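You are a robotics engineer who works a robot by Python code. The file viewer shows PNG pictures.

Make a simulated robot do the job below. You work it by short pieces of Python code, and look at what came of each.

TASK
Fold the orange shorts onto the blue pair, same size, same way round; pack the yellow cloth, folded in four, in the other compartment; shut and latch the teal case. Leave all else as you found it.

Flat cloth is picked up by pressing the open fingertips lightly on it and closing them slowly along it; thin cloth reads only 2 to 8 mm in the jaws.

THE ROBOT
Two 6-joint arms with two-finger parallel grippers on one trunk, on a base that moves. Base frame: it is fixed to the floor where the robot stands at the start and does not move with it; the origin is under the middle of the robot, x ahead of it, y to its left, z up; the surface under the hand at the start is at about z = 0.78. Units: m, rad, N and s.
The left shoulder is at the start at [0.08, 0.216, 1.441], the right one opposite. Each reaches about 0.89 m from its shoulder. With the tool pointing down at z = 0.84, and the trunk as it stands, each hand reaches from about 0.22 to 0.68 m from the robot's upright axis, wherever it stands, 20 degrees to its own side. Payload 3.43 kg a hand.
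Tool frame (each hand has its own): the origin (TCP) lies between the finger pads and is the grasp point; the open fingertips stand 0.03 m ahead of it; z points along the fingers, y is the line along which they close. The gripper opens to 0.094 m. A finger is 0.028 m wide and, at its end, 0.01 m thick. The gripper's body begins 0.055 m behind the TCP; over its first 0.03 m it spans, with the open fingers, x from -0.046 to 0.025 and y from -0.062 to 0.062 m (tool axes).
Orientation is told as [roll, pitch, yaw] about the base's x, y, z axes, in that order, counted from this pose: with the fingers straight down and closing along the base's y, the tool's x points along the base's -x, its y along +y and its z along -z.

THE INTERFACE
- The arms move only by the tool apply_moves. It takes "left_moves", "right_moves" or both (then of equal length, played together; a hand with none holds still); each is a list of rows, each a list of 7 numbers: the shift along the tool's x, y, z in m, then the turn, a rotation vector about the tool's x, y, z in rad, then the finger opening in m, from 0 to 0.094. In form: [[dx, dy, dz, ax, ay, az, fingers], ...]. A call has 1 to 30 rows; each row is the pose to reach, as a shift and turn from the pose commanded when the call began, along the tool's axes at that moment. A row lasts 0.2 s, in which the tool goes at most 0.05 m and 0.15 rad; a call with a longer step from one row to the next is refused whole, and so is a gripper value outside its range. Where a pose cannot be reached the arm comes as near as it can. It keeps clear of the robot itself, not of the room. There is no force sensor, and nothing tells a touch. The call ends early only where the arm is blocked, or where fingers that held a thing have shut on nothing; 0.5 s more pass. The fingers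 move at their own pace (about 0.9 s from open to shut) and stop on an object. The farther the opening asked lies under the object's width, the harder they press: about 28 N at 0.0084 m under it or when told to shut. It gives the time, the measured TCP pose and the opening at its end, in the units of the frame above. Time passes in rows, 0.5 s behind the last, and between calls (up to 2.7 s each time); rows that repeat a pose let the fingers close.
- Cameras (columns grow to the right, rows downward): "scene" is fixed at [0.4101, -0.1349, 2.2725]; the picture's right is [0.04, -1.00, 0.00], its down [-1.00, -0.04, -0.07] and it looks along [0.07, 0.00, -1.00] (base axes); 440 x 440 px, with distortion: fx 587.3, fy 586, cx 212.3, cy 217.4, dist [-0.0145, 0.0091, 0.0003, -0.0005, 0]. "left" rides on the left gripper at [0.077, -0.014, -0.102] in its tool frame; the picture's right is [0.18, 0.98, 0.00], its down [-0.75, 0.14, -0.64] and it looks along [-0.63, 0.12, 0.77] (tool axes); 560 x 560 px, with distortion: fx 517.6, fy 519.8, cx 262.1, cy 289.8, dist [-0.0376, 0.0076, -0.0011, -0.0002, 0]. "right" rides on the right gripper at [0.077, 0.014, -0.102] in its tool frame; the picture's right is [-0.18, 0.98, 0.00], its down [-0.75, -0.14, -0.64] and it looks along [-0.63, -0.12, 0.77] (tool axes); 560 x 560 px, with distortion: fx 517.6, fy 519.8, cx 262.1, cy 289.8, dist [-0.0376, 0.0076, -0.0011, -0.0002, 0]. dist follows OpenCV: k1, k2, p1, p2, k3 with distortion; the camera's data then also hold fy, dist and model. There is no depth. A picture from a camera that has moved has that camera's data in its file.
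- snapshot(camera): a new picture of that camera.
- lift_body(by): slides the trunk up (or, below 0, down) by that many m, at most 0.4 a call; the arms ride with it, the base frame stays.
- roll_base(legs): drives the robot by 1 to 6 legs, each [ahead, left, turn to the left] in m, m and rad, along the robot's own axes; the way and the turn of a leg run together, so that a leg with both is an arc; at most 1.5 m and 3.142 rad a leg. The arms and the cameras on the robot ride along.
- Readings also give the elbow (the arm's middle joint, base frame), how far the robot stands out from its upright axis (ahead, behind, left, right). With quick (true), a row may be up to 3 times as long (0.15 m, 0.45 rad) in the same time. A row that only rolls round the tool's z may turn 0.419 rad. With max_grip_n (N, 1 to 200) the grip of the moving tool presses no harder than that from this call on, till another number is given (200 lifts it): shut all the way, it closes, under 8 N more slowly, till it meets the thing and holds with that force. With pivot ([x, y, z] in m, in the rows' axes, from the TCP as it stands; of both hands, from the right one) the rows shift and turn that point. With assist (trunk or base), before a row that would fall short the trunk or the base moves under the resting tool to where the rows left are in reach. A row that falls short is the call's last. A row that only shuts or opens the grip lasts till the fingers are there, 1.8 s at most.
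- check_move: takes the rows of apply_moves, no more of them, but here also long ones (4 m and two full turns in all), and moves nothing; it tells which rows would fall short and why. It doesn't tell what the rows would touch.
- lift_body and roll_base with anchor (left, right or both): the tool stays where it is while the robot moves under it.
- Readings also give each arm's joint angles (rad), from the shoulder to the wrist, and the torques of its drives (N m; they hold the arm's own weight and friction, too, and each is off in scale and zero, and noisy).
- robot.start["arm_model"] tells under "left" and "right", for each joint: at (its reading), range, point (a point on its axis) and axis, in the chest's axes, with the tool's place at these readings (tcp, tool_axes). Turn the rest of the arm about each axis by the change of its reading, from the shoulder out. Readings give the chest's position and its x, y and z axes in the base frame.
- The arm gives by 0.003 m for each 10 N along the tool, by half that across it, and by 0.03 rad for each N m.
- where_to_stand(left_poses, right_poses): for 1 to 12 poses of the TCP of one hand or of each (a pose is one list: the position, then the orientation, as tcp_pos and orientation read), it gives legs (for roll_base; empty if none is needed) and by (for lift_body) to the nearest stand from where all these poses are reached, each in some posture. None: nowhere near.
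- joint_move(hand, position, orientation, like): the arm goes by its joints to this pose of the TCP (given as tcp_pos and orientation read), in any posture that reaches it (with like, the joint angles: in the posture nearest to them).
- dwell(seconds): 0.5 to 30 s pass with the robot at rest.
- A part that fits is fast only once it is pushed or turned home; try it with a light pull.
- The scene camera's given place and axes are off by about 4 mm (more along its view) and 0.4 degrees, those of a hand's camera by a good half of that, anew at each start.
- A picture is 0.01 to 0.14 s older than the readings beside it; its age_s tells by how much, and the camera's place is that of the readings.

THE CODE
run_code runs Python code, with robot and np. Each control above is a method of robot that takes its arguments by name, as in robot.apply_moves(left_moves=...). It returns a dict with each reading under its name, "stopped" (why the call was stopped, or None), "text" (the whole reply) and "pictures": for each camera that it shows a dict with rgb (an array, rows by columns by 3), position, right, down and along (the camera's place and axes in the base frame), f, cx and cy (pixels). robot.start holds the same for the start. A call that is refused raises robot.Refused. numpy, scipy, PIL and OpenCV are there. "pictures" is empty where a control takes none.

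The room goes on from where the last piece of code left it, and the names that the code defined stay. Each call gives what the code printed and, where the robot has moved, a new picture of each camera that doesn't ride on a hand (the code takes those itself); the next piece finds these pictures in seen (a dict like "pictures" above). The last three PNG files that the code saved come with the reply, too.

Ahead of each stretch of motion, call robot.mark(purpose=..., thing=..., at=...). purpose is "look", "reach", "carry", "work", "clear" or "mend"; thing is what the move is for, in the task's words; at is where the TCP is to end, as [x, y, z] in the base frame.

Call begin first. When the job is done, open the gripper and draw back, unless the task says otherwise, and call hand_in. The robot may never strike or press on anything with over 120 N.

Request:
begin()

```text
The code runs in /workdir/runs/start0.
time: 0.0
left_tcp_pos: [0.4304, 0.3757, 0.978]
left_orientation: [0.0, -0.002, 0.002]
left_gripper_width: 0.094
left_joint angles: [0.429, 0.12, 0.0, 1.878, 0.002, -1.997, -0.426]
left_joint torques: [0.29, 10.18, -0.24, 7.09, -0.02, 0.13, -0.04]
left_elbow: [0.153, 0.249, 1.085]
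right_tcp_pos: [0.53, -0.0396, 0.9804]
right_orientation: [0.0, 0.0, 0.0]
right_gripper_width: 0.094
right_joint angles: [-0.374, 0.386, 0.0, 1.513, 0.0, -1.899, 0.374]
right_joint torques: [-0.15, 21.73, 1.15, 8.03, 0.39, -0.17, -0.18]
right_elbow: [0.239, -0.154, 1.119]
trunk travel left (down, up): [-0.772, 0.068]
robot x, y, heading: [0.0009, 0.0006, -0.001]
stands out: [0.58, 0.33, 0.44, 0.31]
chest position: [0.0003, 0.0001, 1.4404]
chest axes: [[1.0, 0.0, -0.0002], [0.0, 1.0, -0.0001], [0.0002, 0.0001, 1.0]]
at 0 s; pictures: scene
```

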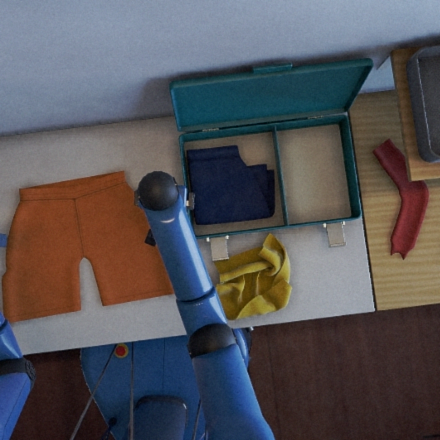

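```python
import numpy as np, cv2
from PIL import Image
print(robot.start.keys())
for k,v in robot.start.items():
    if k not in('pictures',): print(k, v)
def save(p,name,scale=1):
    im=Image.fromarray(p['rgb'])
    if scale!=1: im=im.resize((int(im.width*scale),int(im.height*scale)),Image.LANCZOS)
    im.save(name)
P={}
for c in ['scene','left','right']:
    r=robot.snapshot(camera=c)
    P[c]=r['pictures'][c]
    print({k:v for k,v in P[c].items() if k!='rgb'})
save(P['scene'],'scene.png',3)
save(P['left'],'left.png',1.6)
save(P['right'],'right.png',1.6)
```

```text
dict_keys(['stopped', 'text', 'time', 'left_tcp_pos', 'left_orientation', 'left_gripper_width', 'left_joint angles', 'left_joint torques', 'left_elbow', 'right_tcp_pos', 'right_orientation', 'right_gripper_width', 'right_joint angles', 'right_joint torques', 'right_elbow', 'trunk travel left (down, up)', 'robot x, y, heading', 'stands out', 'chest position', 'chest axes', 'pictures', 'arm_model'])
stopped None
text time: 0.0
left_tcp_pos: [0.4304, 0.3757, 0.978]
left_orientation: [0.0, -0.002, 0.002]
left_gripper_width: 0.094
left_joint angles: [0.429, 0.12, 0.0, 1.878, 0.002, -1.997, -0.426]
left_joint torques: [0.29, 10.18, -0.24, 7.09, -0.02, 0.13, -0.04]
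left_elbow: [0.153, 0.249, 1.085]
right_tcp_pos: [0.53, -0.0396, 0.9804]
right_orientation: [0.0, 0.0, 0.0]
right_gripper_width: 0.094
right_joint angles: [-0.374, 0.386, 0.0, 1.513, 0.0, -1.899, 0.374]
right_joint torques: [-0.15, 21.73, 1.15, 8.03, 0.39, -0.17, -0.18]
right_elbow: [0.239, -0.154, 1.119]
trunk travel left (down, up): [-0.772, 0.068]
robot x, y, heading: [0.0009, 0.0006, -0.001]
stands out: [0.58, 0.33, 0.44, 0.31]
chest position: [0.0003, 0.0001, 1.4404]
chest axes: [[1.0, 0.0, -0.0002], [0.0, 1.0, -0.0001], [0.0002, 0.0001, 1.0]]
time 0.0
left_tcp_pos [0.4304, 0.3757, 0.978]
left_orientation [0.0, -0.002, 0.002]
left_gripper_width 0.094
left_joint angles [0.429, 0.12, 0.0, 1.878, 0.002, -1.997, -0.426]
left_joint torques [0.29, 10.18, -0.24, 7.09, -0.02, 0.13, -0.04]
left_elbow [0.153, 0.249, 1.085]
right_tcp_pos [0.53, -0.0396, 0.9804]
right_orientation [0.0, 0.0, 0.0]
right_gripper_width 0.094
right_joint angles [-0.374, 0.386, 0.0, 1.513, 0.0, -1.899, 0.374]
right_joint torques [-0.15, 21.73, 1.15, 8.03, 0.39, -0.17, -0.18]
right_elbow [0.239, -0.154, 1.119]
trunk travel left (down, up) [-0.772, 0.068]
robot x, y, heading [0.0009, 0.0006, -0.001]
stands out [0.58, 0.33, 0.44, 0.31]
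chest position [0.0003, 0.0001, 1.4404]
chest axes [[1.0, 0.0, -0.0002], [0.0, 1.0, -0.0001], [0.0002, 0.0001, 1.0]]
arm_model {'left': {'at': [0.42918, 0.12095, 0.0, 1.87763, 0.00105, -1.99735, -0.42673], 'range': [[-1.8675, 1.8675], [-1.15192, 2.16421], [0.0, 0.0], [0.03491, 2.56563], [-2.86234, 2.86234], [-2.00713, 2.00713], [-3.00197, 3.00197]], 'point': [[0.0797, 0.2155, 0.1021], [0.0797, 0.2155, 0.0002], [0.0916, 0.221, -0.1077], [0.153, 0.249, -0.3551], [0.251, 0.2939, -0.3466], [0.4296, 0.3757, -0.2569], [0.4298, 0.3756, -0.3269]], 'axis': [[-0.0002, -0.0001, 1.0], [0.4161, -0.9093, 0.0], [0.0, 0.0, 0.0], [0.4161, -0.9093, 0.0], [-0.8273, -0.3786, -0.4151], [0.4157, -0.9095, 0.001], [-0.0017, 0.0004, 1.0]], 'slides': [False, False, False, False, False, False, False], 'tcp': [0.43, 0.3756, -0.4619], 'tool_axes': [[-1.0, -0.002, -0.0017], [-0.002, 1.0, -0.0004], [0.0017, -0.0004, -1.0]]}, 'right': {'at': [-0.37298, 0.38485, 0.0, 1.51355, -0.00017, -1.89857, 0.37315], 'range': [[-1.8675, 1.8675], [-1.15192, 2.16421], [0.0, 0.0], [0.03491, 2.56563], [-2.86234, 2.86234], [-2.00713, 2.00713], [-3.00197, 3.00197]], 'point': [[0.0797, -0.2157, 0.1021], [0.0797, -0.2157, 0.0002], [0.1177, -0.2008, -0.1006], [0.2384, -0.1536, -0.3218], [0.3391, -0.1142, -0.3241], [0.5295, -0.0397, -0.2545], [0.5295, -0.0398, -0.3245]], 'axis': [[0.0002, 0.0001, -1.0], [0.3643, -0.9313, 0.0], [0.0, 0.0, 0.0], [0.3643, -0.9313, 0.0], [0.8816, 0.3449, 0.3221], [0.3643, -0.9313, 0.0002], [0.0002, -0.0001, -1.0]], 'slides': [False, False, False, False, False, False, False], 'tcp': [0.5295, -0.0398, -0.4595], 'tool_axes': [[-1.0, 0.0002, -0.0002], [0.0002, 1.0, -0.0001], [0.0002, -0.0001, -1.0]]}}
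{'position': array([ 0.4101, -0.1349,  2.2725]), 'right': array([ 0.0364, -0.9993,  0.    ]), 'down': array([-0.9968, -0.0363, -0.0706]), 'along': array([ 0.0706,  0.0026, -0.9975]), 'f': 587.3, 'cx': 212.3, 'cy': 217.4, 'fy': 586.0, 'dist': array([-0.0145,  0.0091,  0.0003, -0.0005,  0.    ]), 'model': 'radial', 'age_s': 0.08}
{'position': array([0.3547, 0.3608, 1.0803]), 'right': array([-0.185 ,  0.9827, -0.0023]), 'down': array([0.7529, 0.1432, 0.6424]), 'along': array([ 0.6316,  0.1171, -0.7665]), 'f': 517.6, 'cx': 262.1, 'cy': 289.8, 'fy': 519.8, 'dist': array([-0.0376,  0.0076, -0.0011, -0.0002,  0.    ]), 'model': 'radial', 'age_s': 0.048}
{'position': array([ 0.4531, -0.0256,  1.0827]), 'right': array([ 0.1852,  0.9827, -0.002 ]), 'down': array([ 0.7537, -0.1407,  0.6418]), 'along': array([ 0.6305, -0.1204, -0.7668]), 'f': 517.6, 'cx': 262.1, 'cy': 289.8, 'fy': 519.8, 'dist': array([-0.0376,  0.0076, -0.0011, -0.0002,  0.    ]), 'model': 'radial', 'age_s': 0.045}
at 0 s; pictures: scene.png, left.png, right.png
```

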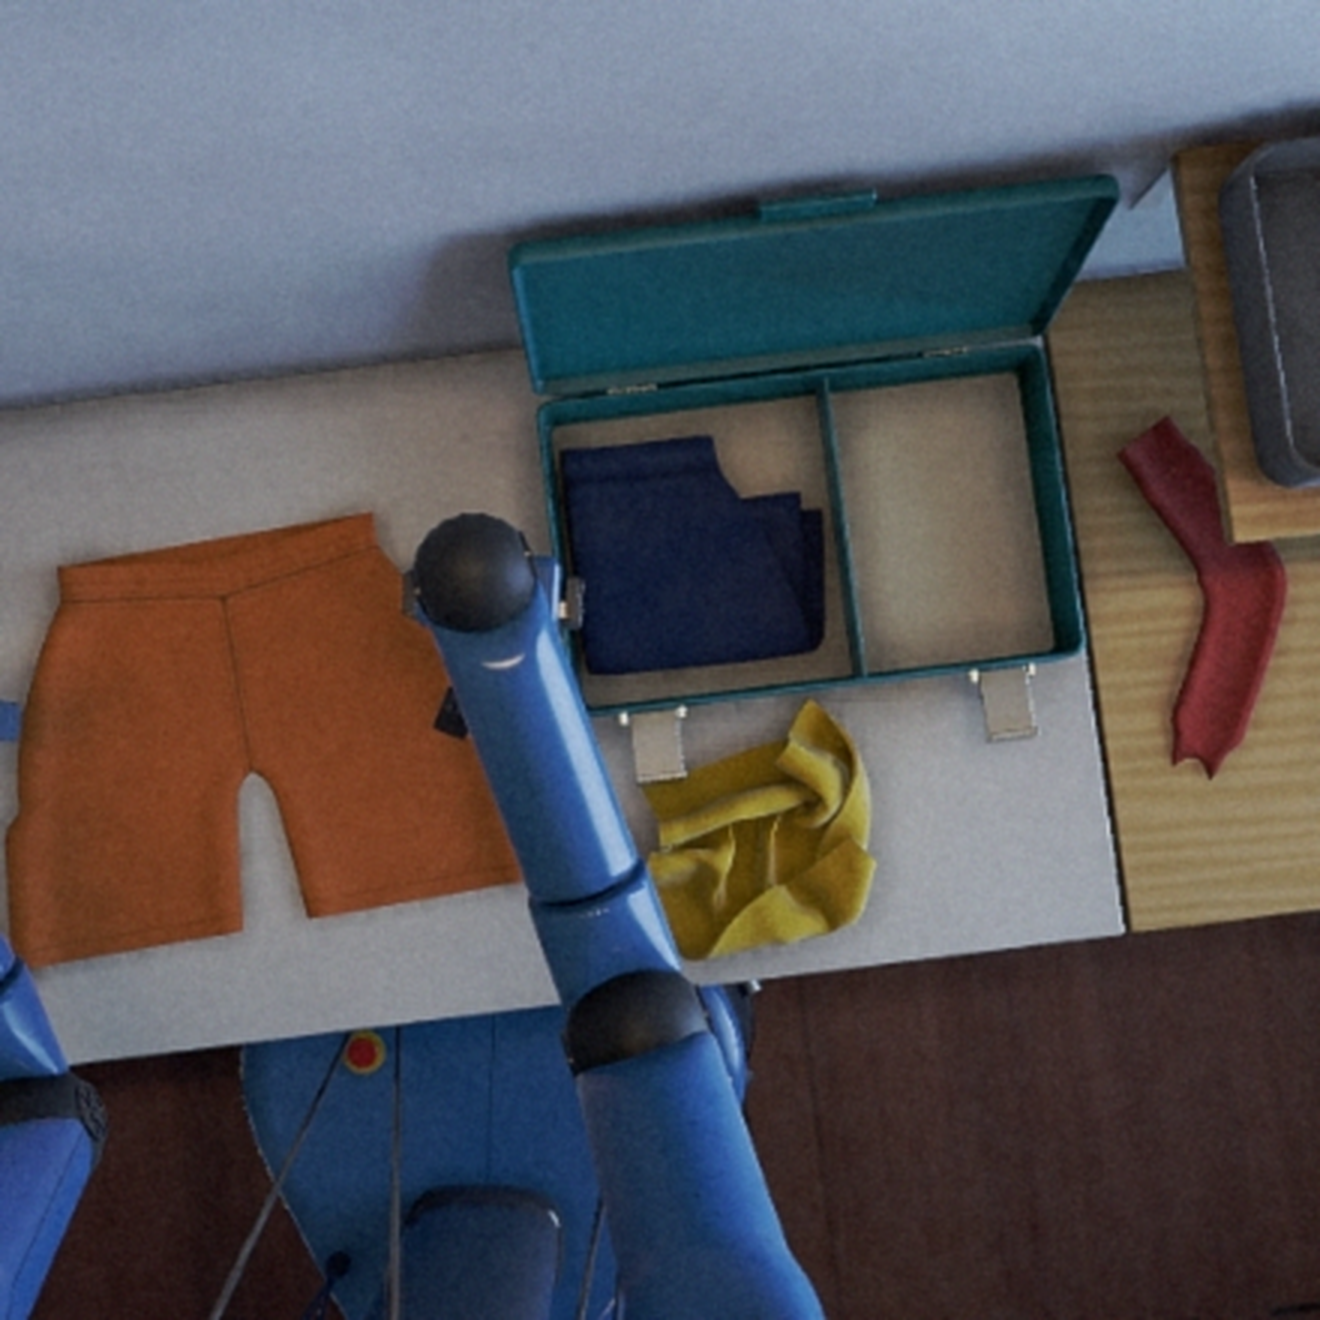

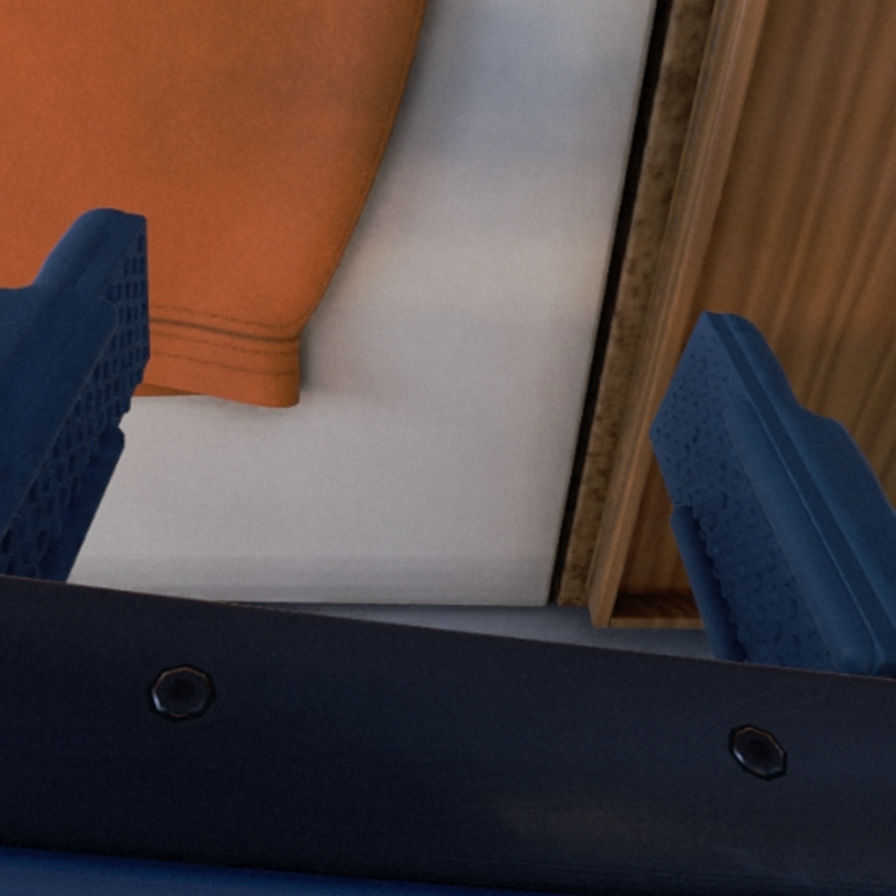

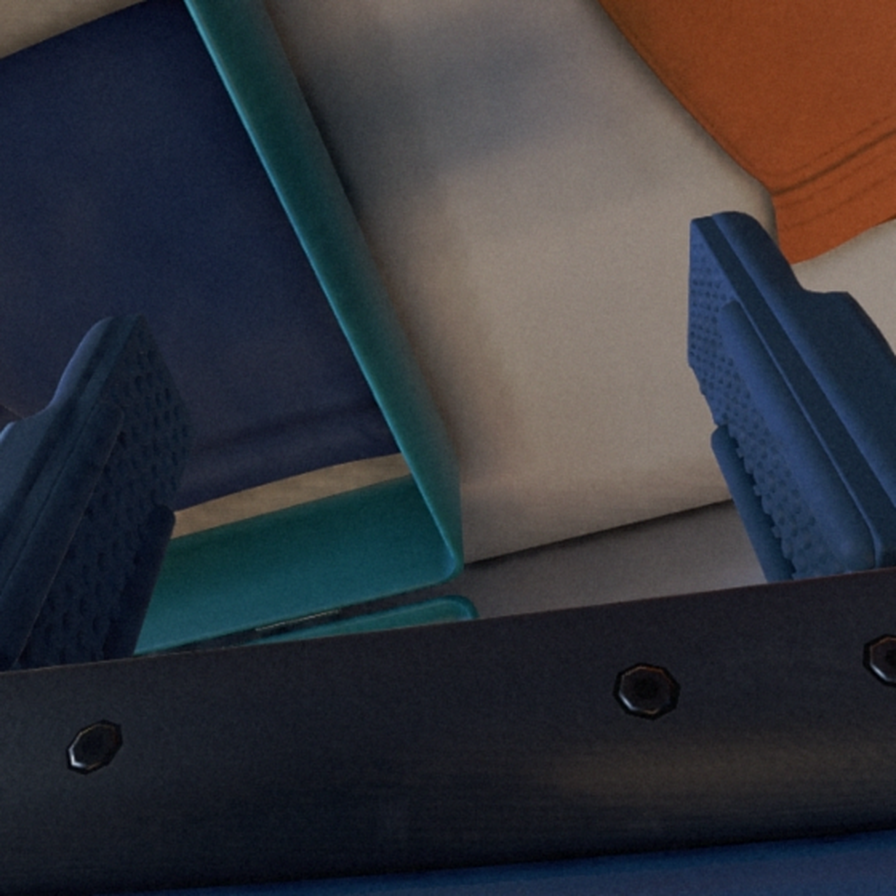

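```python
from scipy.spatial.transform import Rotation as Rot
def K_of(p): return np.array([[p['f'],0,p['cx']],[0,p.get('fy',p['f']),p['cy']],[0,0,1]])
def Rc(p): return np.array([p['right'],p['down'],p['along']])
def proj(p,X):
    X=np.atleast_2d(np.array(X,float))
    c=(X-p['position'])@Rc(p).T
    uv,_=cv2.projectPoints(c.reshape(-1,1,3),np.zeros(3),np.zeros(3),K_of(p),np.array(p['dist'],float))
    return uv.reshape(-1,2)
def ray(p,uv):
    n=cv2.undistortPoints(np.array(uv,float).reshape(-1,1,2),K_of(p),np.array(p['dist'],float)).reshape(-1,2)
    d=np.c_[n,np.ones(len(n))]@Rc(p)
    return d/np.linalg.norm(d,axis=1,keepdims=True)
def back(p,uv,z):
    d=ray(p,uv); t=(z-p['position'][2])/d[:,2]
    return p['position']+d*t[:,None]
def tri(obs):
    A=np.zeros((3,3));b=np.zeros(3);ds=[]
    for p,uv in obs:
        d=ray(p,[uv])[0];M=np.eye(3)-np.outer(d,d);A+=M;b+=M@p['position'];ds.append((M,p['position']))
    X=np.linalg.solve(A,b)
    return X,[float(np.linalg.norm(M@(X-o))) for M,o in ds]
def ortho(p,z,xr,yr,res=0.001,name=None,grid=0.05,gain=1.0,gamma=1.0):
    # picture up = +x, picture right = -y
    xs=np.arange(xr[1],xr[0],-res);ys=np.arange(yr[1],yr[0],-res)
    XX,YY=np.meshgrid(xs,ys,indexing='ij')
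    X=np.stack([XX,YY,np.full_like(XX,z)],-1).reshape(-1,3)
    c=(X-p['position'])@Rc(p).T
    zz=np.where(c[:,2]>1e-3,c[:,2],np.nan)
    a=c[:,0]/zz;b=c[:,1]/zz;r2=a*a+b*b;k1,k2,p1,p2,k3=p['dist']
    f=1+k1*r2+k2*r2*r2
    u=(a*f+2*p1*a*b+p2*(r2+2*a*a))*p['f']+p['cx'];v=(b*f+p1*(r2+2*b*b)+2*p2*a*b)*p.get('fy',p['f'])+p['cy']
    u=np.nan_to_num(u,nan=-10);v=np.nan_to_num(v,nan=-10)
    im=cv2.remap(np.ascontiguousarray(p['rgb']),u.reshape(XX.shape).astype(np.float32),v.reshape(XX.shape).astype(np.float32),cv2.INTER_CUBIC)
    if gain!=1 or gamma!=1: im=np.clip(255*((im/255.)**gamma)*gain,0,255).astype(np.uint8)
    if grid:
        ov=im.copy()
        for x in np.arange(np.ceil(xr[0]/grid)*grid,xr[1],grid):
            r=int(round((xr[1]-x)/res));cv2.line(ov,(0,r),(im.shape[1],r),(255,255,255),1)
        for y in np.arange(np.ceil(yr[0]/grid)*grid,yr[1],grid):
            cc=int(round((yr[1]-y)/res));cv2.line(ov,(cc,0),(cc,im.shape[0]),(255,255,255),1)
        im=cv2.addWeighted(im,0.78,ov,0.22,0)
        for x in np.arange(np.ceil(xr[0]/grid)*grid,xr[1],grid):
            r=int(round((xr[1]-x)/res));cv2.putText(im,'%.2f'%x,(2,r-2),cv2.FONT_HERSHEY_SIMPLEX,0.42,(255,255,0),1)
        for y in np.arange(np.ceil(yr[0]/grid)*grid,yr[1],grid):
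            cc=int(round((yr[1]-y)/res));cv2.putText(im,'%.2f'%y,(cc+2,12),cv2.FONT_HERSHEY_SIMPLEX,0.42,(255,255,0),1)
    if name: Image.fromarray(im).save(name)
    return im
S0=P['scene'];L0=P['left'];R0=P['right']
ortho(S0,0.78,(0.15,0.85),(-0.65,0.5),0.0008,'o1.png',gamma=0.8)
ortho(S0,0.79,(0.40,0.80),(-0.55,0.0),0.0005,'o2.png',gamma=0.5)
ortho(L0,0.78,(0.15,0.85),(0.0,0.7),0.0008,'o3.png')
```

```text
at 0 s; pictures: o1.png, o2.png, o3.png
```

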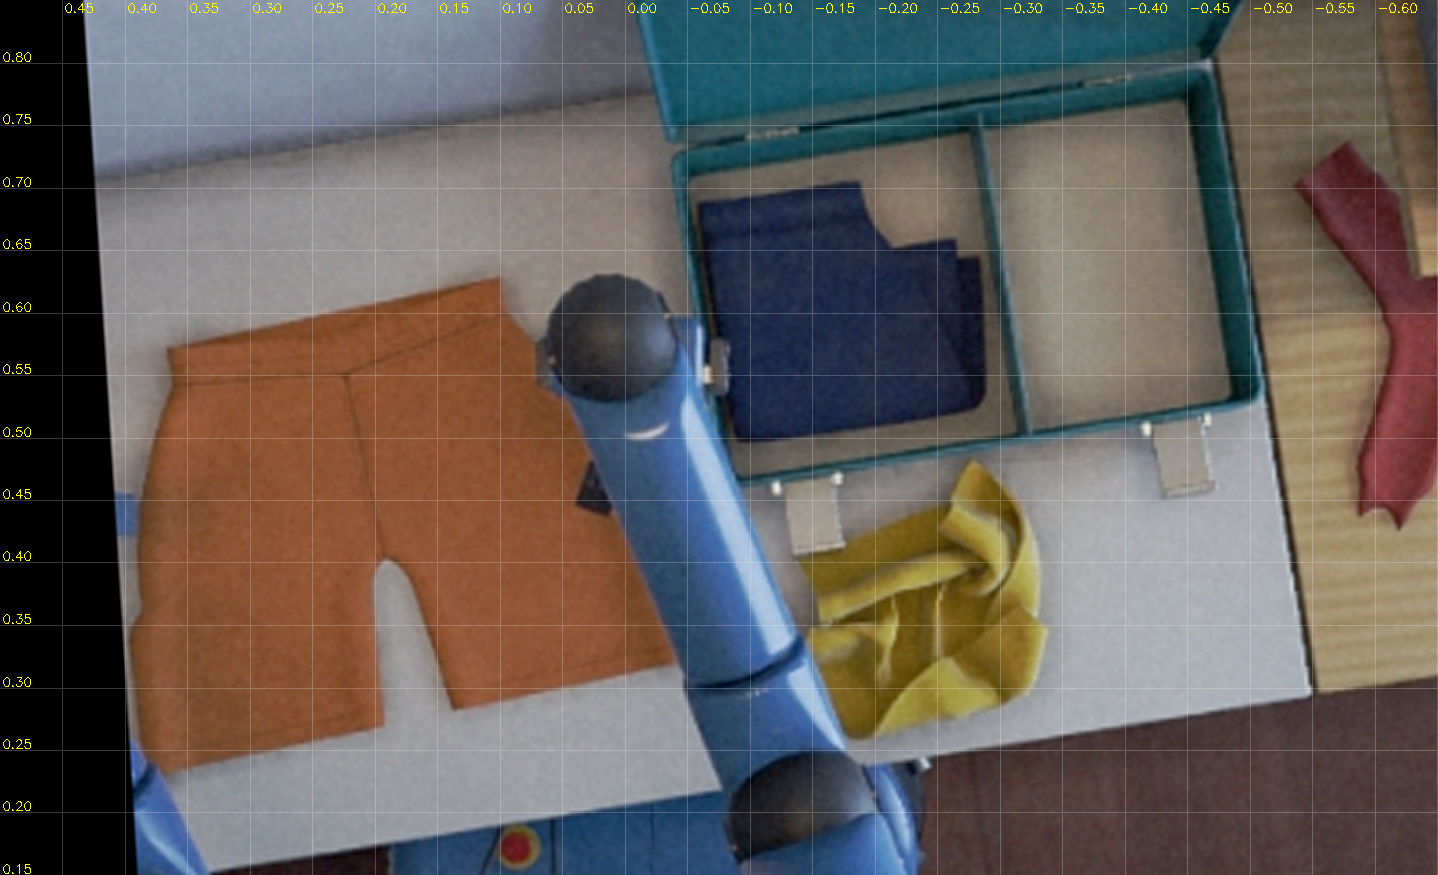

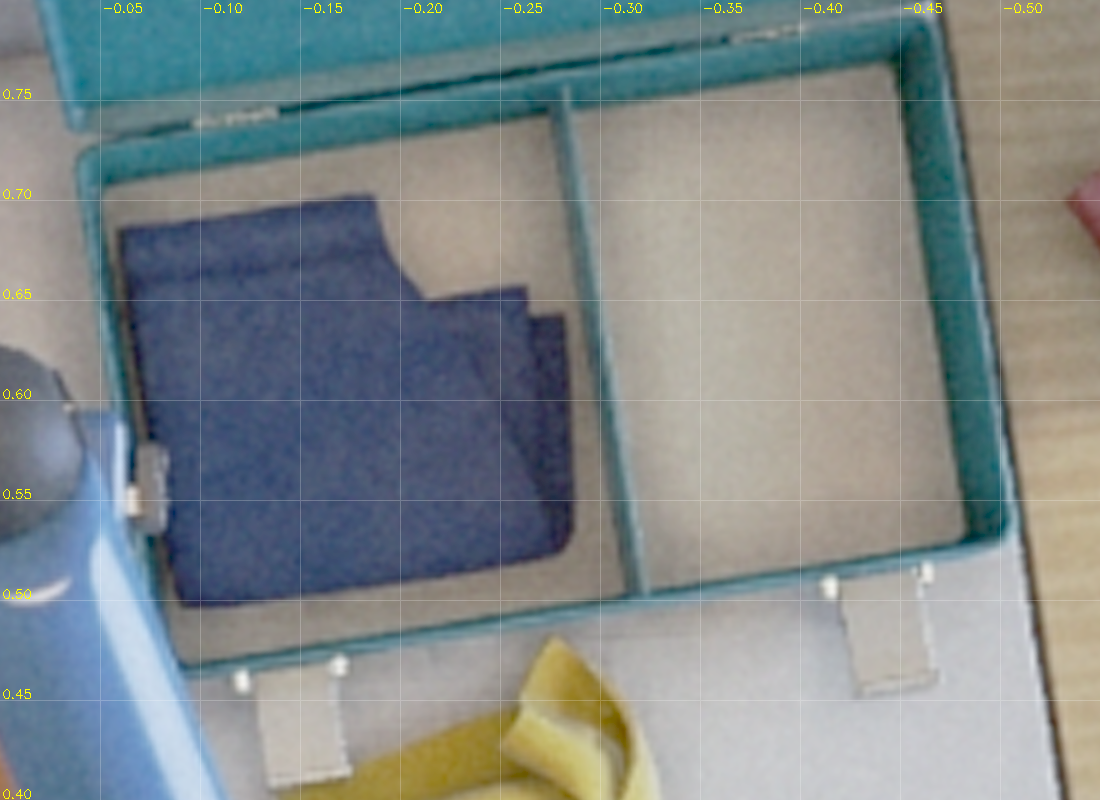

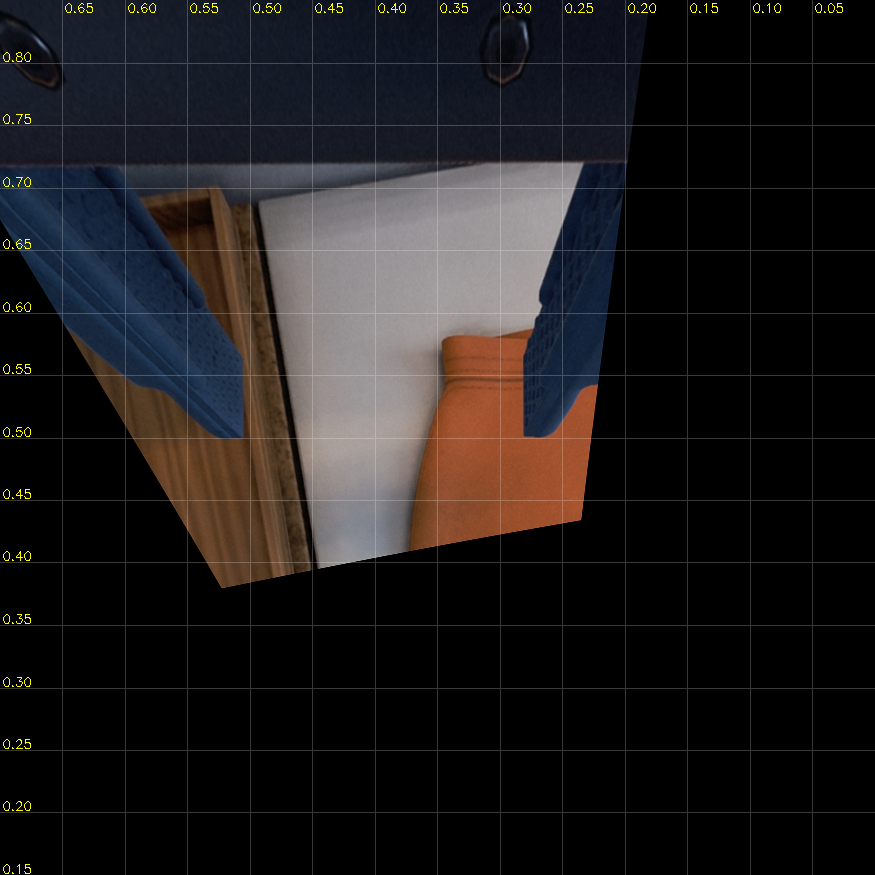

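```python
R0m=np.diag([-1.,1,-1])
def RPY(r,p,y): return Rot.from_euler('xyz',[r,p,y]).as_matrix()@R0m
def toRPY(R): return Rot.from_matrix(R@R0m.T).as_euler('xyz')
D=np.deg2rad
def ORI(yaw,tilt=0,tdir=0):
    # yaw deg; fingers lean by tilt deg toward azimuth tdir deg
    ax=np.array([np.sin(D(tdir)),-np.cos(D(tdir)),0])
    return Rot.from_rotvec(ax*D(tilt)).as_matrix()@RPY(0,0,D(yaw))
print(ORI(0,30,0)[:,2])
AM=robot.start['arm_model']
def fk(h,q):
    m=AM[h];R=np.eye(3);t=np.zeros(3);pts=[]
    for i in range(7):
        a=np.array(m['axis'][i]);p=np.array(m['point'][i])
        pts.append(R@p+t)
        if np.linalg.norm(a)<.5: continue
        Ri=Rot.from_rotvec(a/np.linalg.norm(a)*(q[i]-m['at'][i])).as_matrix()
        t=R@(p-Ri@p)+t;R=R@Ri
    return R@np.array(m['tcp'])+t,R@np.array(m['tool_axes']).T,pts
from scipy.optimize import least_squares
def ik(h,pos,R,H=1.44,base=(0,0,0),q0=None):
    Rb=Rot.from_euler('z',base[2]).as_matrix()
    pl=Rb.T@(np.array(pos)-np.array([base[0],base[1],H]));Rl=Rb.T@R
    m=AM[h];idx=[0,1,3,4,5,6];rg=np.array(m['range'])[idx]
    q=np.array(m['at'] if q0 is None else q0,float)
    def f(x):
        qq=q.copy();qq[idx]=x;p,Rr,_=fk(h,qq)
        return np.r_[p-pl,0.2*Rot.from_matrix(Rr@Rl.T).as_rotvec()]
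    s=least_squares(f,np.clip(q[idx],rg[:,0]+1e-3,rg[:,1]-1e-3),bounds=(rg[:,0],rg[:,1]))
    q[idx]=s.x
    return q,np.linalg.norm(s.fun)
np.set_printoptions(precision=4,suppress=True,linewidth=160)
for H in [1.44,1.38,1.33,1.28]:
    print('H',H)
    for h,p,R in [('left',(0.27,0.28,0.81),ORI(-78)),('left',(0.39,0.305,0.93),ORI(-78)),('left',(0.51,0.33,0.83),ORI(-78,15,192)),
              ('right',(0.32,0.04,0.81),ORI(102)),('right',(0.44,0.065,0.93),ORI(102)),('right',(0.56,0.09,0.83),ORI(102,0,192)),('right',(0.56,0.09,0.83),ORI(102,15,192))]:
        q,e=ik(h,p,R,H);print(h,p,q.round(2),round(e,4))
def crop(p,box,scale,name,gamma=1,gain=1):
    x0,y0,x1,y1=box
    im=p['rgb'][y0:y1,x0:x1]
    im=np.clip(255*((im/255.)**gamma)*gain,0,255).astype(np.uint8)
    im=cv2.resize(im,None,fx=scale,fy=scale,interpolation=cv2.INTER_CUBIC)
    if name: Image.fromarray(im).save(name)
    return im
crop(R0,(0,0,560,420),2.2,'c1.png',0.55)
crop(S0,(160,40,400,260),5,'c2.png',0.6)
```

```text
[ 0.5        0.        -0.8660254]
H 1.44
left (0.27, 0.28, 0.81) [ 0.33 -0.41  0.    1.85 -0.   -1.44 -1.69] 0.0
left (0.39, 0.305, 0.93) [ 0.28 -0.08  0.    1.95 -0.   -1.87 -1.64] 0.0
left (0.51, 0.33, 0.83) [ 0.25  0.47  0.    0.88 -0.01 -1.61 -1.61] 0.0
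right (0.32, 0.04, 0.81) [-0.82  0.    0.    1.49  0.   -1.49 -0.96] 0.0
right (0.44, 0.065, 0.93) [-0.66  0.29  0.    1.5   0.   -1.79 -1.12] 0.0
right (0.56, 0.09, 0.83) [-0.57  0.84  0.    0.22 -0.   -1.03 -1.21] 0.0114
right (0.56, 0.09, 0.83) [-0.54  0.87  0.    0.22  0.08 -1.19 -1.27] 0.0438
H 1.38
left (0.27, 0.28, 0.81) [ 0.33 -0.43  0.    2.05 -0.   -1.62 -1.69] 0.0
left (0.39, 0.305, 0.93) [ 0.28 -0.06  0.    2.11 -0.   -2.01 -1.64] 0.0099
left (0.51, 0.33, 0.83) [ 0.25  0.42  0.    1.16 -0.01 -1.84 -1.62] 0.0
right (0.32, 0.04, 0.81) [-0.82 -0.02  0.    1.7   0.   -1.68 -0.96] 0.0
right (0.44, 0.065, 0.93) [-0.66  0.32  0.    1.64  0.   -1.96 -1.12] 0.0
right (0.56, 0.09, 0.83) [-0.57  0.71  0.    0.68  0.   -1.39 -1.21] 0.0
right (0.56, 0.09, 0.83) [-0.54  0.95  0.    0.22  0.08 -1.34 -1.27] 0.0203
H 1.33
left (0.27, 0.28, 0.81) [ 0.33 -0.43  0.    2.21 -0.   -1.78 -1.69] 0.0
left (0.39, 0.305, 0.93) [ 0.28 -0.08  0.    2.25 -0.   -2.01 -1.64] 0.037
left (0.51, 0.33, 0.83) [ 0.25  0.41  0.    1.32 -0.01 -2.   -1.62] 0.0
right (0.32, 0.04, 0.81) [-0.82 -0.01  0.    1.84  0.   -1.84 -0.96] 0.0
right (0.44, 0.065, 0.93) [-0.66  0.33  0.    1.76  0.   -2.01 -1.12] 0.0201
right (0.56, 0.09, 0.83) [-0.57  0.66  0.    0.93  0.   -1.59 -1.21] 0.0
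right (0.56, 0.09, 0.83) [-0.54  1.01  0.    0.22  0.08 -1.47 -1.26] 0.0036
H 1.28
left (0.27, 0.28, 0.81) [ 0.33 -0.4   0.    2.35 -0.   -1.95 -1.69] 0.0
left (0.39, 0.305, 0.93) [ 0.28 -0.09  0.    2.37 -0.   -2.01 -1.64] 0.0636
left (0.51, 0.33, 0.83) [ 0.25  0.39  0.    1.46 -0.01 -2.01 -1.62] 0.0316
right (0.32, 0.04, 0.81) [-0.82  0.02  0.    1.97  0.   -1.99 -0.96] 0.0
right (0.44, 0.065, 0.93) [-0.66  0.32  0.    1.87  0.   -2.01 -1.12] 0.0478
right (0.56, 0.09, 0.83) [-0.57  0.66  0.    1.09  0.   -1.75 -1.21] 0.0
right (0.56, 0.09, 0.83) [-0.54  0.88  0.    0.64  0.09 -1.77 -1.24] 0.0
at 0 s; pictures: c1.png, c2.png
```

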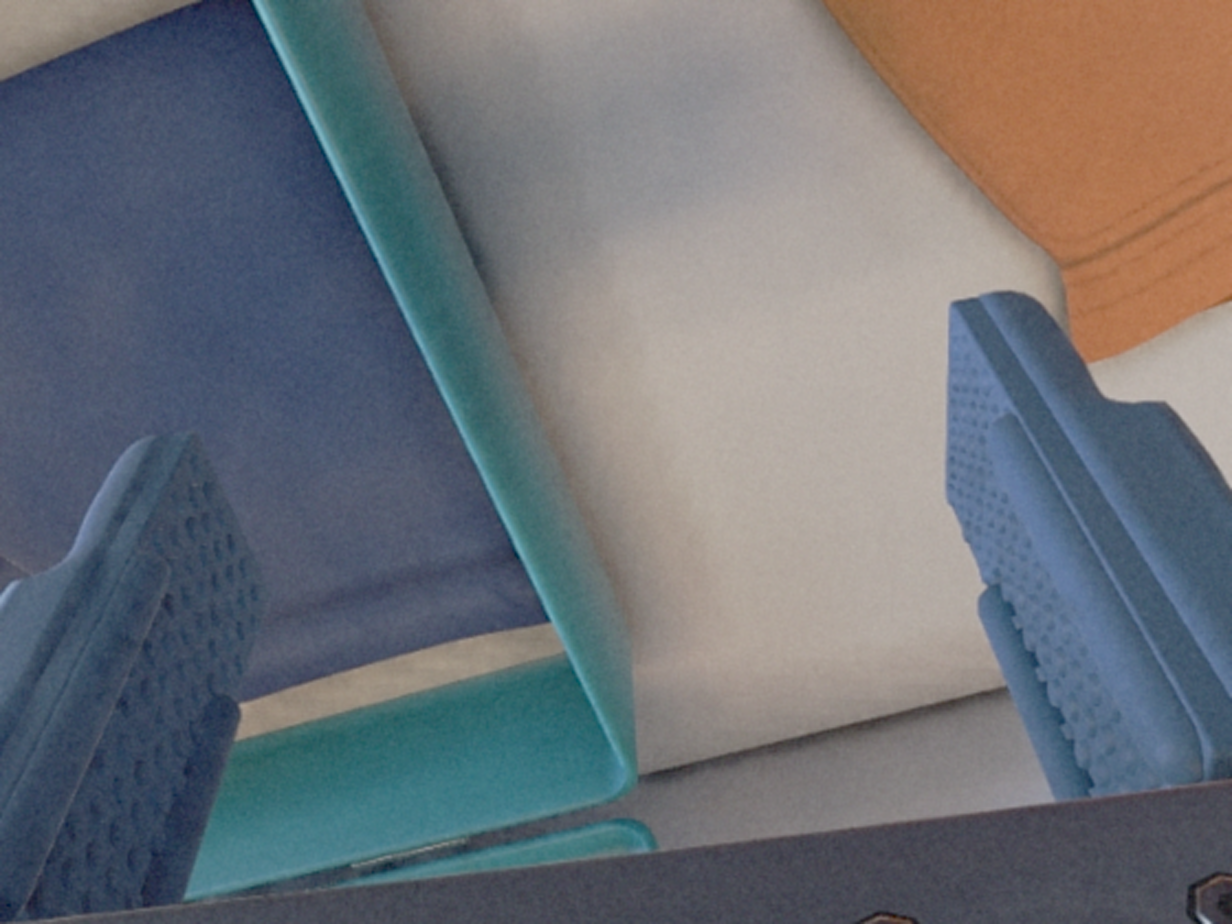

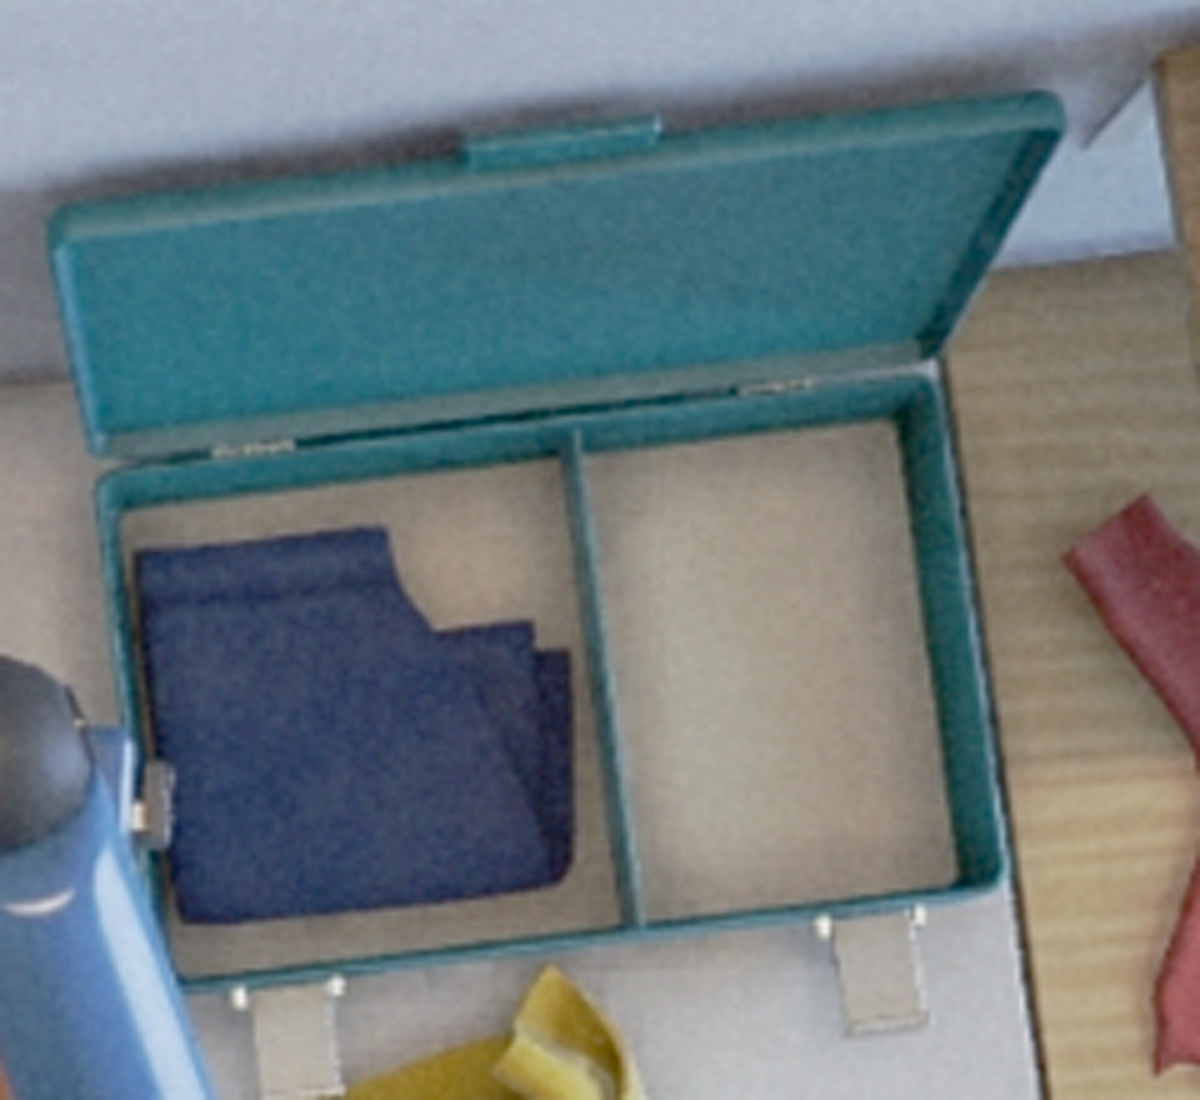

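```python
from scipy.spatial.transform import Slerp
CMD={'left':[np.array([0.430,0.3756,0.978]),RPY(0,-0.0017,0.002),0.094],'right':[np.array([0.530,-0.0397,0.9804]),RPY(0,0,0),0.094]}
LAST=robot.start
def meas(h,r=None):
    r=r or LAST
    return np.array(r[h+'_tcp_pos']),RPY(*r[h+'_orientation']),r[h+'_gripper_width']
def sync(h):
    p,R,w=meas(h);CMD[h][0]=p;CMD[h][1]=R
def show(r):
    print('t',r['time'],'stopped',r['stopped'],'chest',r['chest position'])
    for h in('left','right'):
        p,R,w=meas(h,r)
        print(' ',h,p,np.rad2deg(r[h+'_orientation']).round(1),'w',w,'err mm',((p-CMD[h][0])*1000).round(1),'rot',np.rad2deg(Rot.from_matrix(R@CMD[h][1].T).as_rotvec()).round(1),'\n     q',r[h+'_joint angles'],'tq',r[h+'_joint torques'])
def nsteps(a,b,v,wv):
    d=np.linalg.norm(np.array(b[0])-a[0]);an=Rot.from_matrix(b[1]@a[1].T).magnitude()
    return max(1,int(np.ceil(max(d/v,an/wv)-1e-6)))
def seg(a,b,n):
    rv=Rot.from_matrix(b[1]@a[1].T).as_rotvec()
    return [[np.array(a[0])+(np.array(b[0])-a[0])*i/n,Rot.from_rotvec(rv*i/n).as_matrix()@a[1],a[2]+(b[2]-a[2])*i/n] for i in range(1,n+1)]
def plan(wps,v=0.04,wv=0.14):
    # wps: {hand:[(pos,R,w[,n]),...]} equal lengths
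    hs=list(wps);out={h:[] for h in hs};cur={h:list(CMD[h]) for h in hs}
    for i in range(len(wps[hs[0]])):
        nx={};n=1
        for h in hs:
            w=wps[h][i]
            nx[h]=[cur[h][0] if w[0] is None else np.array(w[0],float),cur[h][1] if w[1] is None else w[1],cur[h][2] if w[2] is None else w[2]]
            n=max(n,nsteps(cur[h],nx[h],v,wv),w[3] if len(w)>3 else 1)
        for h in hs:
            out[h]+=seg(cur[h],nx[h],n);cur[h]=nx[h]
    return out
def rows_of(h,poses):
    p0,Rr,_=CMD[h]
    return [[*map(float,Rr.T@(p-p0)),*map(float,Rot.from_matrix(Rr.T@R).as_rotvec()),float(np.clip(w,0,0.094))] for p,R,w in poses]
def check(pl):
    r=robot.check_move(**{h+'_moves':rows_of(h,pl[h][:30]) for h in pl});print(len(list(pl.values())[0]),'rows:',r['text'])
    return r
def run(pl,quiet=False,**kw):
    global LAST
    n=len(list(pl.values())[0])
    for s in range(0,n,30):
        r=robot.apply_moves(**{h+'_moves':rows_of(h,pl[h][s:s+30]) for h in pl},**kw)
        LAST=r
        for h in pl: CMD[h]=list(pl[h][min(s+30,n)-1])
        if r['stopped']:
            print('STOPPED',r['text']);break
    if not quiet: show(r)
    return r
def lift(by,anchor=None):
    global LAST
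    z0=LAST['chest position'][2]
    r=robot.lift_body(by=by) if anchor is None else robot.lift_body(by=by,anchor=anchor)
    LAST=r
    for h in CMD:
        if anchor not in(h,'both'): CMD[h][0]=CMD[h][0]+np.array([0,0,by])
    show(r);return r
def snap(c): return robot.snapshot(camera=c)['pictures'][c]
def up(p,name,scale=1.6,gamma=1):
    im=np.clip(255*((p['rgb'][::-1,::-1]/255.)**gamma),0,255).astype(np.uint8)
    im=cv2.resize(im,None,fx=scale,fy=scale,interpolation=cv2.INTER_CUBIC)
    if name: Image.fromarray(im).save(name)
    return im
pl=plan({'left':[((0.255,0.282,0.95),ORI(-78),0.06)],'right':[((0.308,0.035,0.95),ORI(102),0.06)]})
c=check(pl)
print(c.keys())
```

```text
13 rows: left hand would fall short: row 13 (row 13: the arm would meet the robot's body; short by 0.009 m and 0.052 rad; no clear posture reaches the last pose from here; it does with the base 0.071 m ahead and 0.071 to the left; it does with the tool turned by [0.262, 0.052, 0.0] rad about the base axes; with assist the robot looks for a place from which the rows are in reach)
dict_keys(['stopped', 'text', 'left hand would fall short', 'pictures'])
at 0 s; pictures: scene
```

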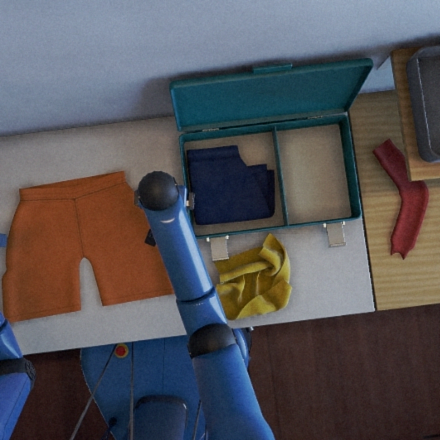

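```python
def chk1(h,p,R,w=0.05):
    r=robot.check_move(**{h+'_moves':rows_of(h,[[np.array(p),R,w]])})
    return r['text'][:260]
for p in [(0.255,0.282,0.81),(0.255,0.282,0.87),(0.255,0.282,0.92),(0.27,0.282,0.87),(0.27,0.282,0.95),(0.29,0.29,0.95)]:
    print(p,ik('left',p,ORI(-78))[0].round(2),chk1('left',p,ORI(-78)))
for p in [(0.308,0.035,0.81),(0.308,0.035,0.87),(0.308,0.035,0.95),(0.308,0.035,1.0)]:
    print(p,ik('right',p,ORI(102))[0].round(2),chk1('right',p,ORI(102)))
```

```text
(0.255, 0.282, 0.81) [ 0.36 -0.44  0.    1.87 -0.   -1.43 -1.72] left hand would fall short: row 1 (row 1: the arm would meet the robot's body; short by 0.003 m and 0.017 rad; the last pose is in reach with the trunk moved by 0.05 m; with assist the robot looks for a place from which the rows are in reach)
(0.255, 0.282, 0.87) [ 0.36 -0.47  0.    2.08 -0.   -1.61 -1.72] left hand would fall short: row 1 (row 1: the arm would meet the robot's body; short by 0.018 m and 0.105 rad; no clear posture reaches the last pose from here; it does with the base 0.071 m ahead and 0.071 to the left; it does with the tool turned by [-0.052,
(0.255, 0.282, 0.92) [ 0.36 -0.47  0.    2.23 -0.   -1.76 -1.72] left hand would fall short: row 1 (row 1: the arm would meet the robot's body; short by 0.014 m and 0.087 rad; no clear posture reaches the last pose from here; it does with the base 0.071 m ahead and 0.071 to the left; it does with the tool turned by [0.14, 0
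(0.27, 0.282, 0.87) [ 0.34 -0.43  0.    2.05 -0.   -1.62 -1.7 ] every row is in reach
(0.27, 0.282, 0.95) [ 0.34 -0.42  0.    2.29 -0.   -1.88 -1.7 ] every row is in reach
(0.29, 0.29, 0.95) [ 0.34 -0.35  0.    2.25 -0.   -1.9  -1.7 ] every row is in reach
(0.308, 0.035, 0.81) [-0.83 -0.03  0.    1.52  0.   -1.49 -0.95] every row is in reach
(0.308, 0.035, 0.87) [-0.83 -0.05  0.    1.73  0.   -1.68 -0.95] every row is in reach
(0.308, 0.035, 0.95) [-0.83 -0.02  0.    1.95  0.   -1.93 -0.95] every row is in reach
(0.308, 0.035, 1.0) [-0.83 -0.02  0.    2.09  0.   -2.01 -0.95] right hand would fall short: row 1 (row 1: joint 5 at its end (1 is at the shoulder); short by 0.118 m and 0.89 rad; the last pose is in reach with the trunk moved by 0.05 m; with assist the robot looks for a place from which the rows are in reach)
at 0 s; pictures: scene
```

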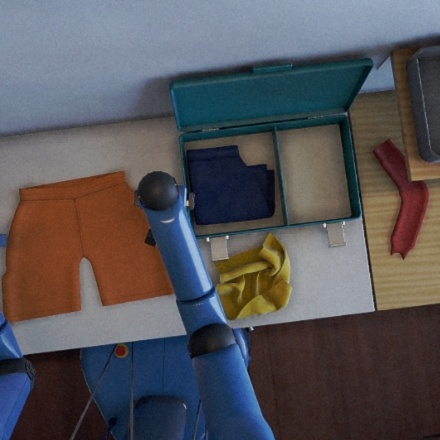

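```python
pl=plan({'left':[((0.318,0.222,0.93),ORI(-90),0.06)],'right':[((0.313,-0.03,0.93),ORI(90),0.06)]})
c=check(pl)
if 'every row' in c['text']:
    robot.mark(purpose='reach',thing='orange shorts',at=[0.265,0.283,0.93])
    run(pl)
    L1=snap('left');R1=snap('right');S1=snap('scene')
    up(L1,'l.png');up(R1,'r.png')
    ortho(S1,0.78,(0.15,0.85),(-0.65,0.5),0.0008,'o1.png',gamma=0.8)
```

```text
12 rows: every row is in reach
t 2.9 stopped None chest [-0.0004, -0.0002, 1.4404]
  left [0.3173 0.2216 0.9307] [  0.2   0.2 -89.9] w 0.0601 err mm [-0.7 -0.4  0.7] rot [ 0.2 -0.2  0.1] 
     q [0.023, -0.319, 0.0, 2.166, -0.003, -1.843, -1.592] tq [0.65, 2.76, -0.29, 7.43, 0.06, 0.1, -0.06]
  right [ 0.3127 -0.0301  0.9304] [ 0.1  0.2 90. ] w 0.0601 err mm [-0.3 -0.1  0.4] rot [-0.2  0.1  0. ] 
     q [-0.674, -0.145, 0.0, 2.016, -0.002, -1.876, -0.897] tq [0.33, 9.88, 1.28, 8.21, 0.42, -0.31, -0.12]
at 3 s; pictures: scene, l.png, r.png, o1.png
```

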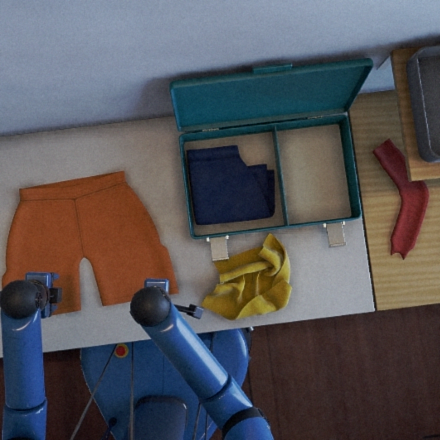

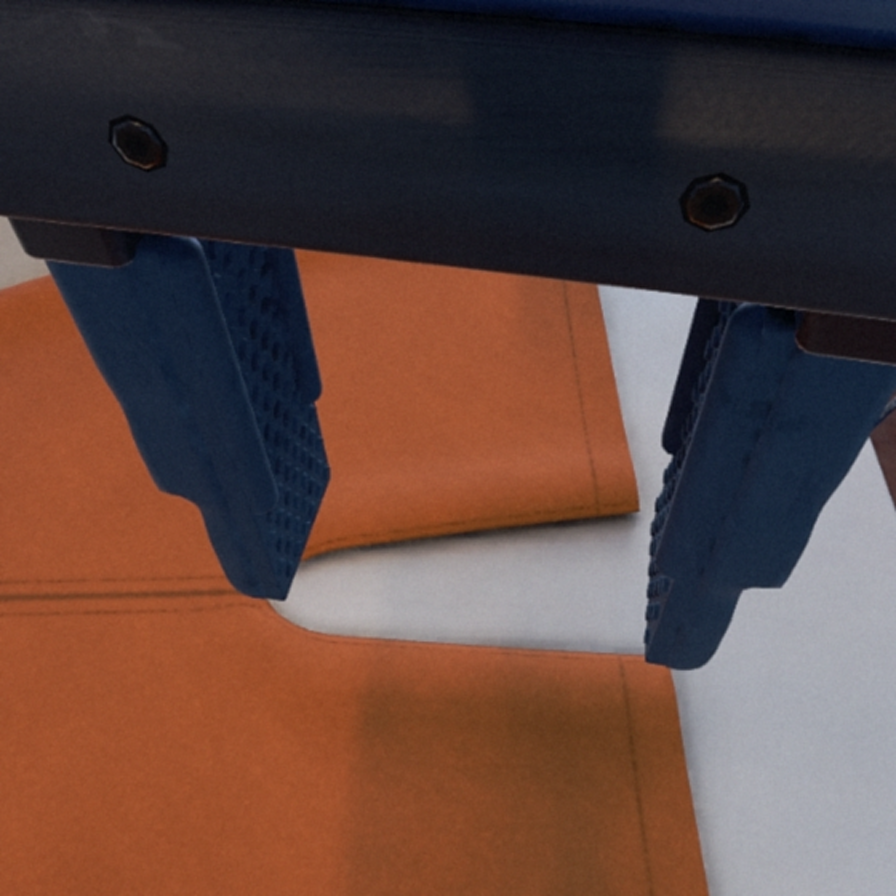

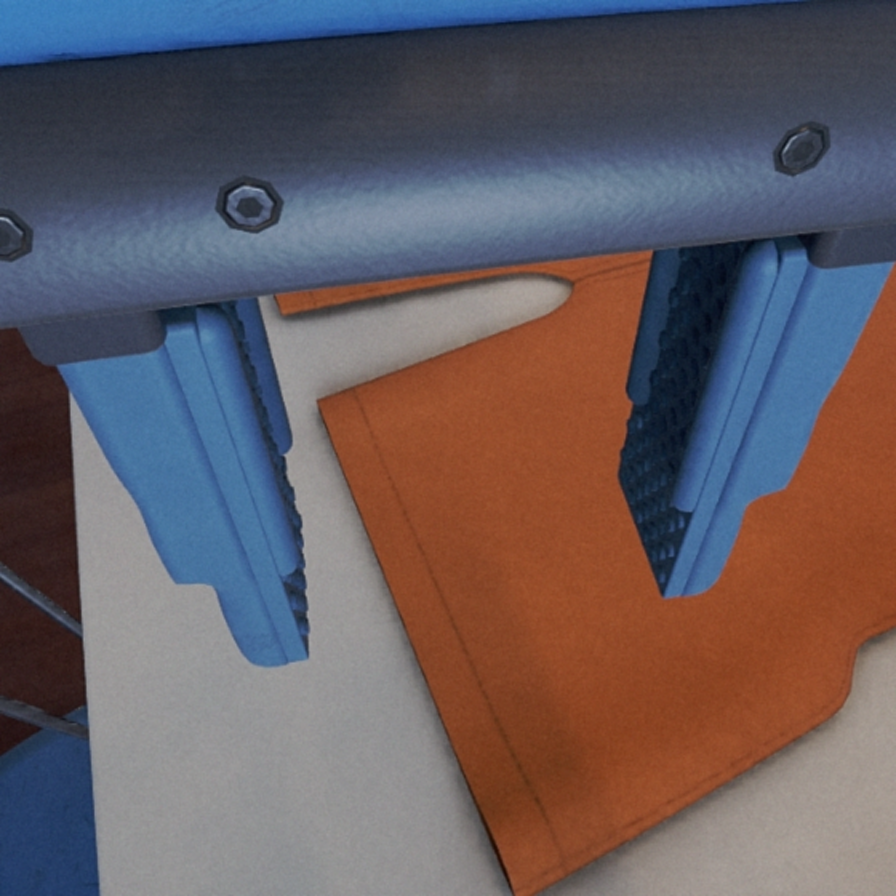

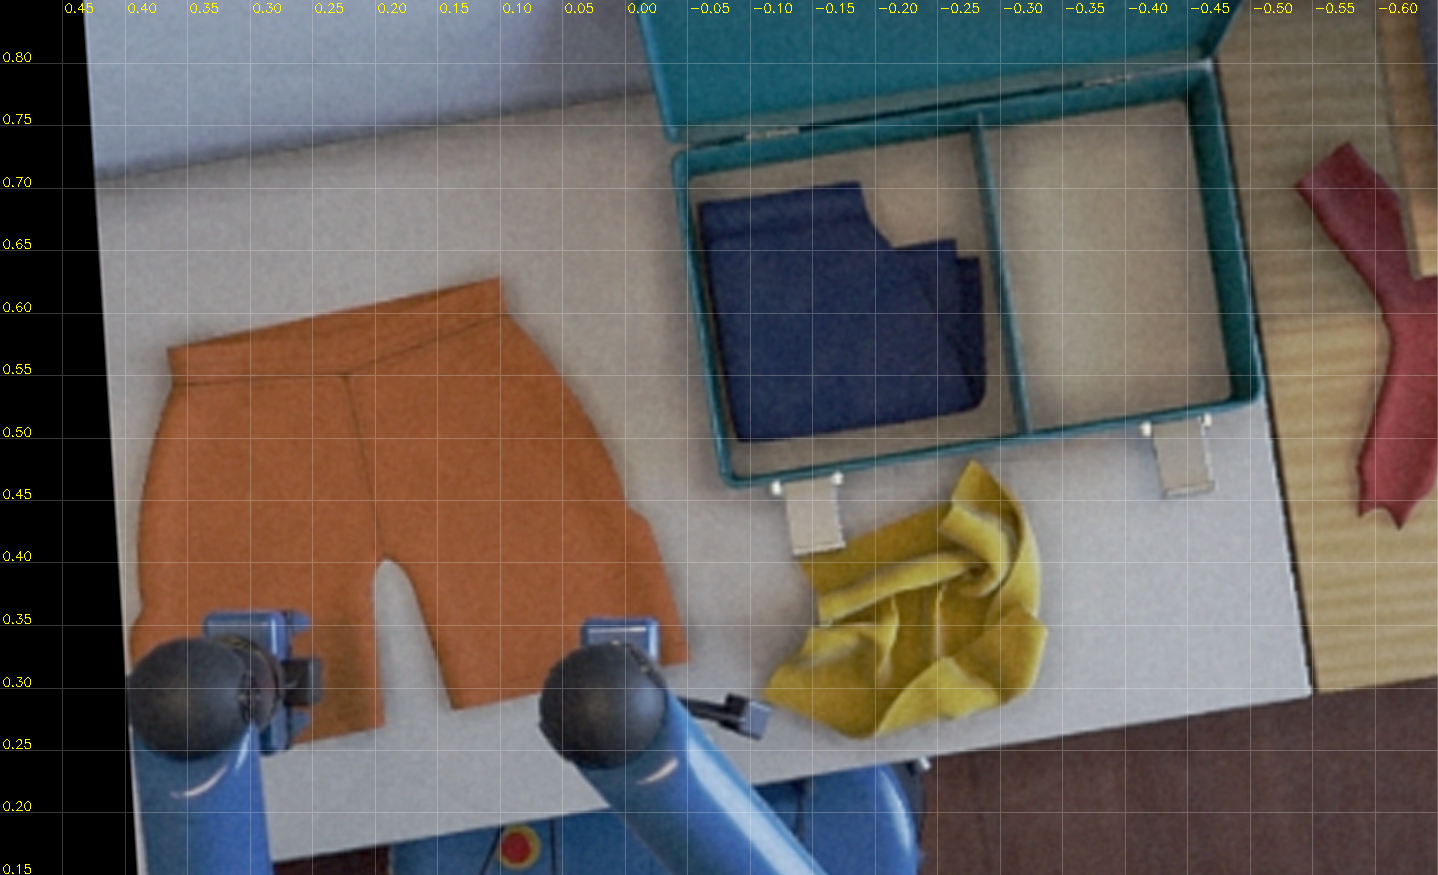

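```python
def U(u,v,s=1.6): return (559-((u+0.5)/s-0.5),559-((v+0.5)/s-0.5))
print(tri([(L1,U(638,512)),(R1,U(318,402))]))
ortho(L1,0.785,(0.2,0.5),(-0.1,0.4),0.0005,'o1.png')
ortho(R1,0.785,(0.2,0.5),(-0.1,0.4),0.0005,'o2.png')
ortho(S1,0.785,(0.2,0.5),(-0.1,0.4),0.0005,'o3.png')
```

```text
(array([0.2775, 0.1208, 0.7856]), [0.00047458554338007544, 0.00047458554338011485])
at 3 s; pictures: o1.png, o2.png, o3.png
```

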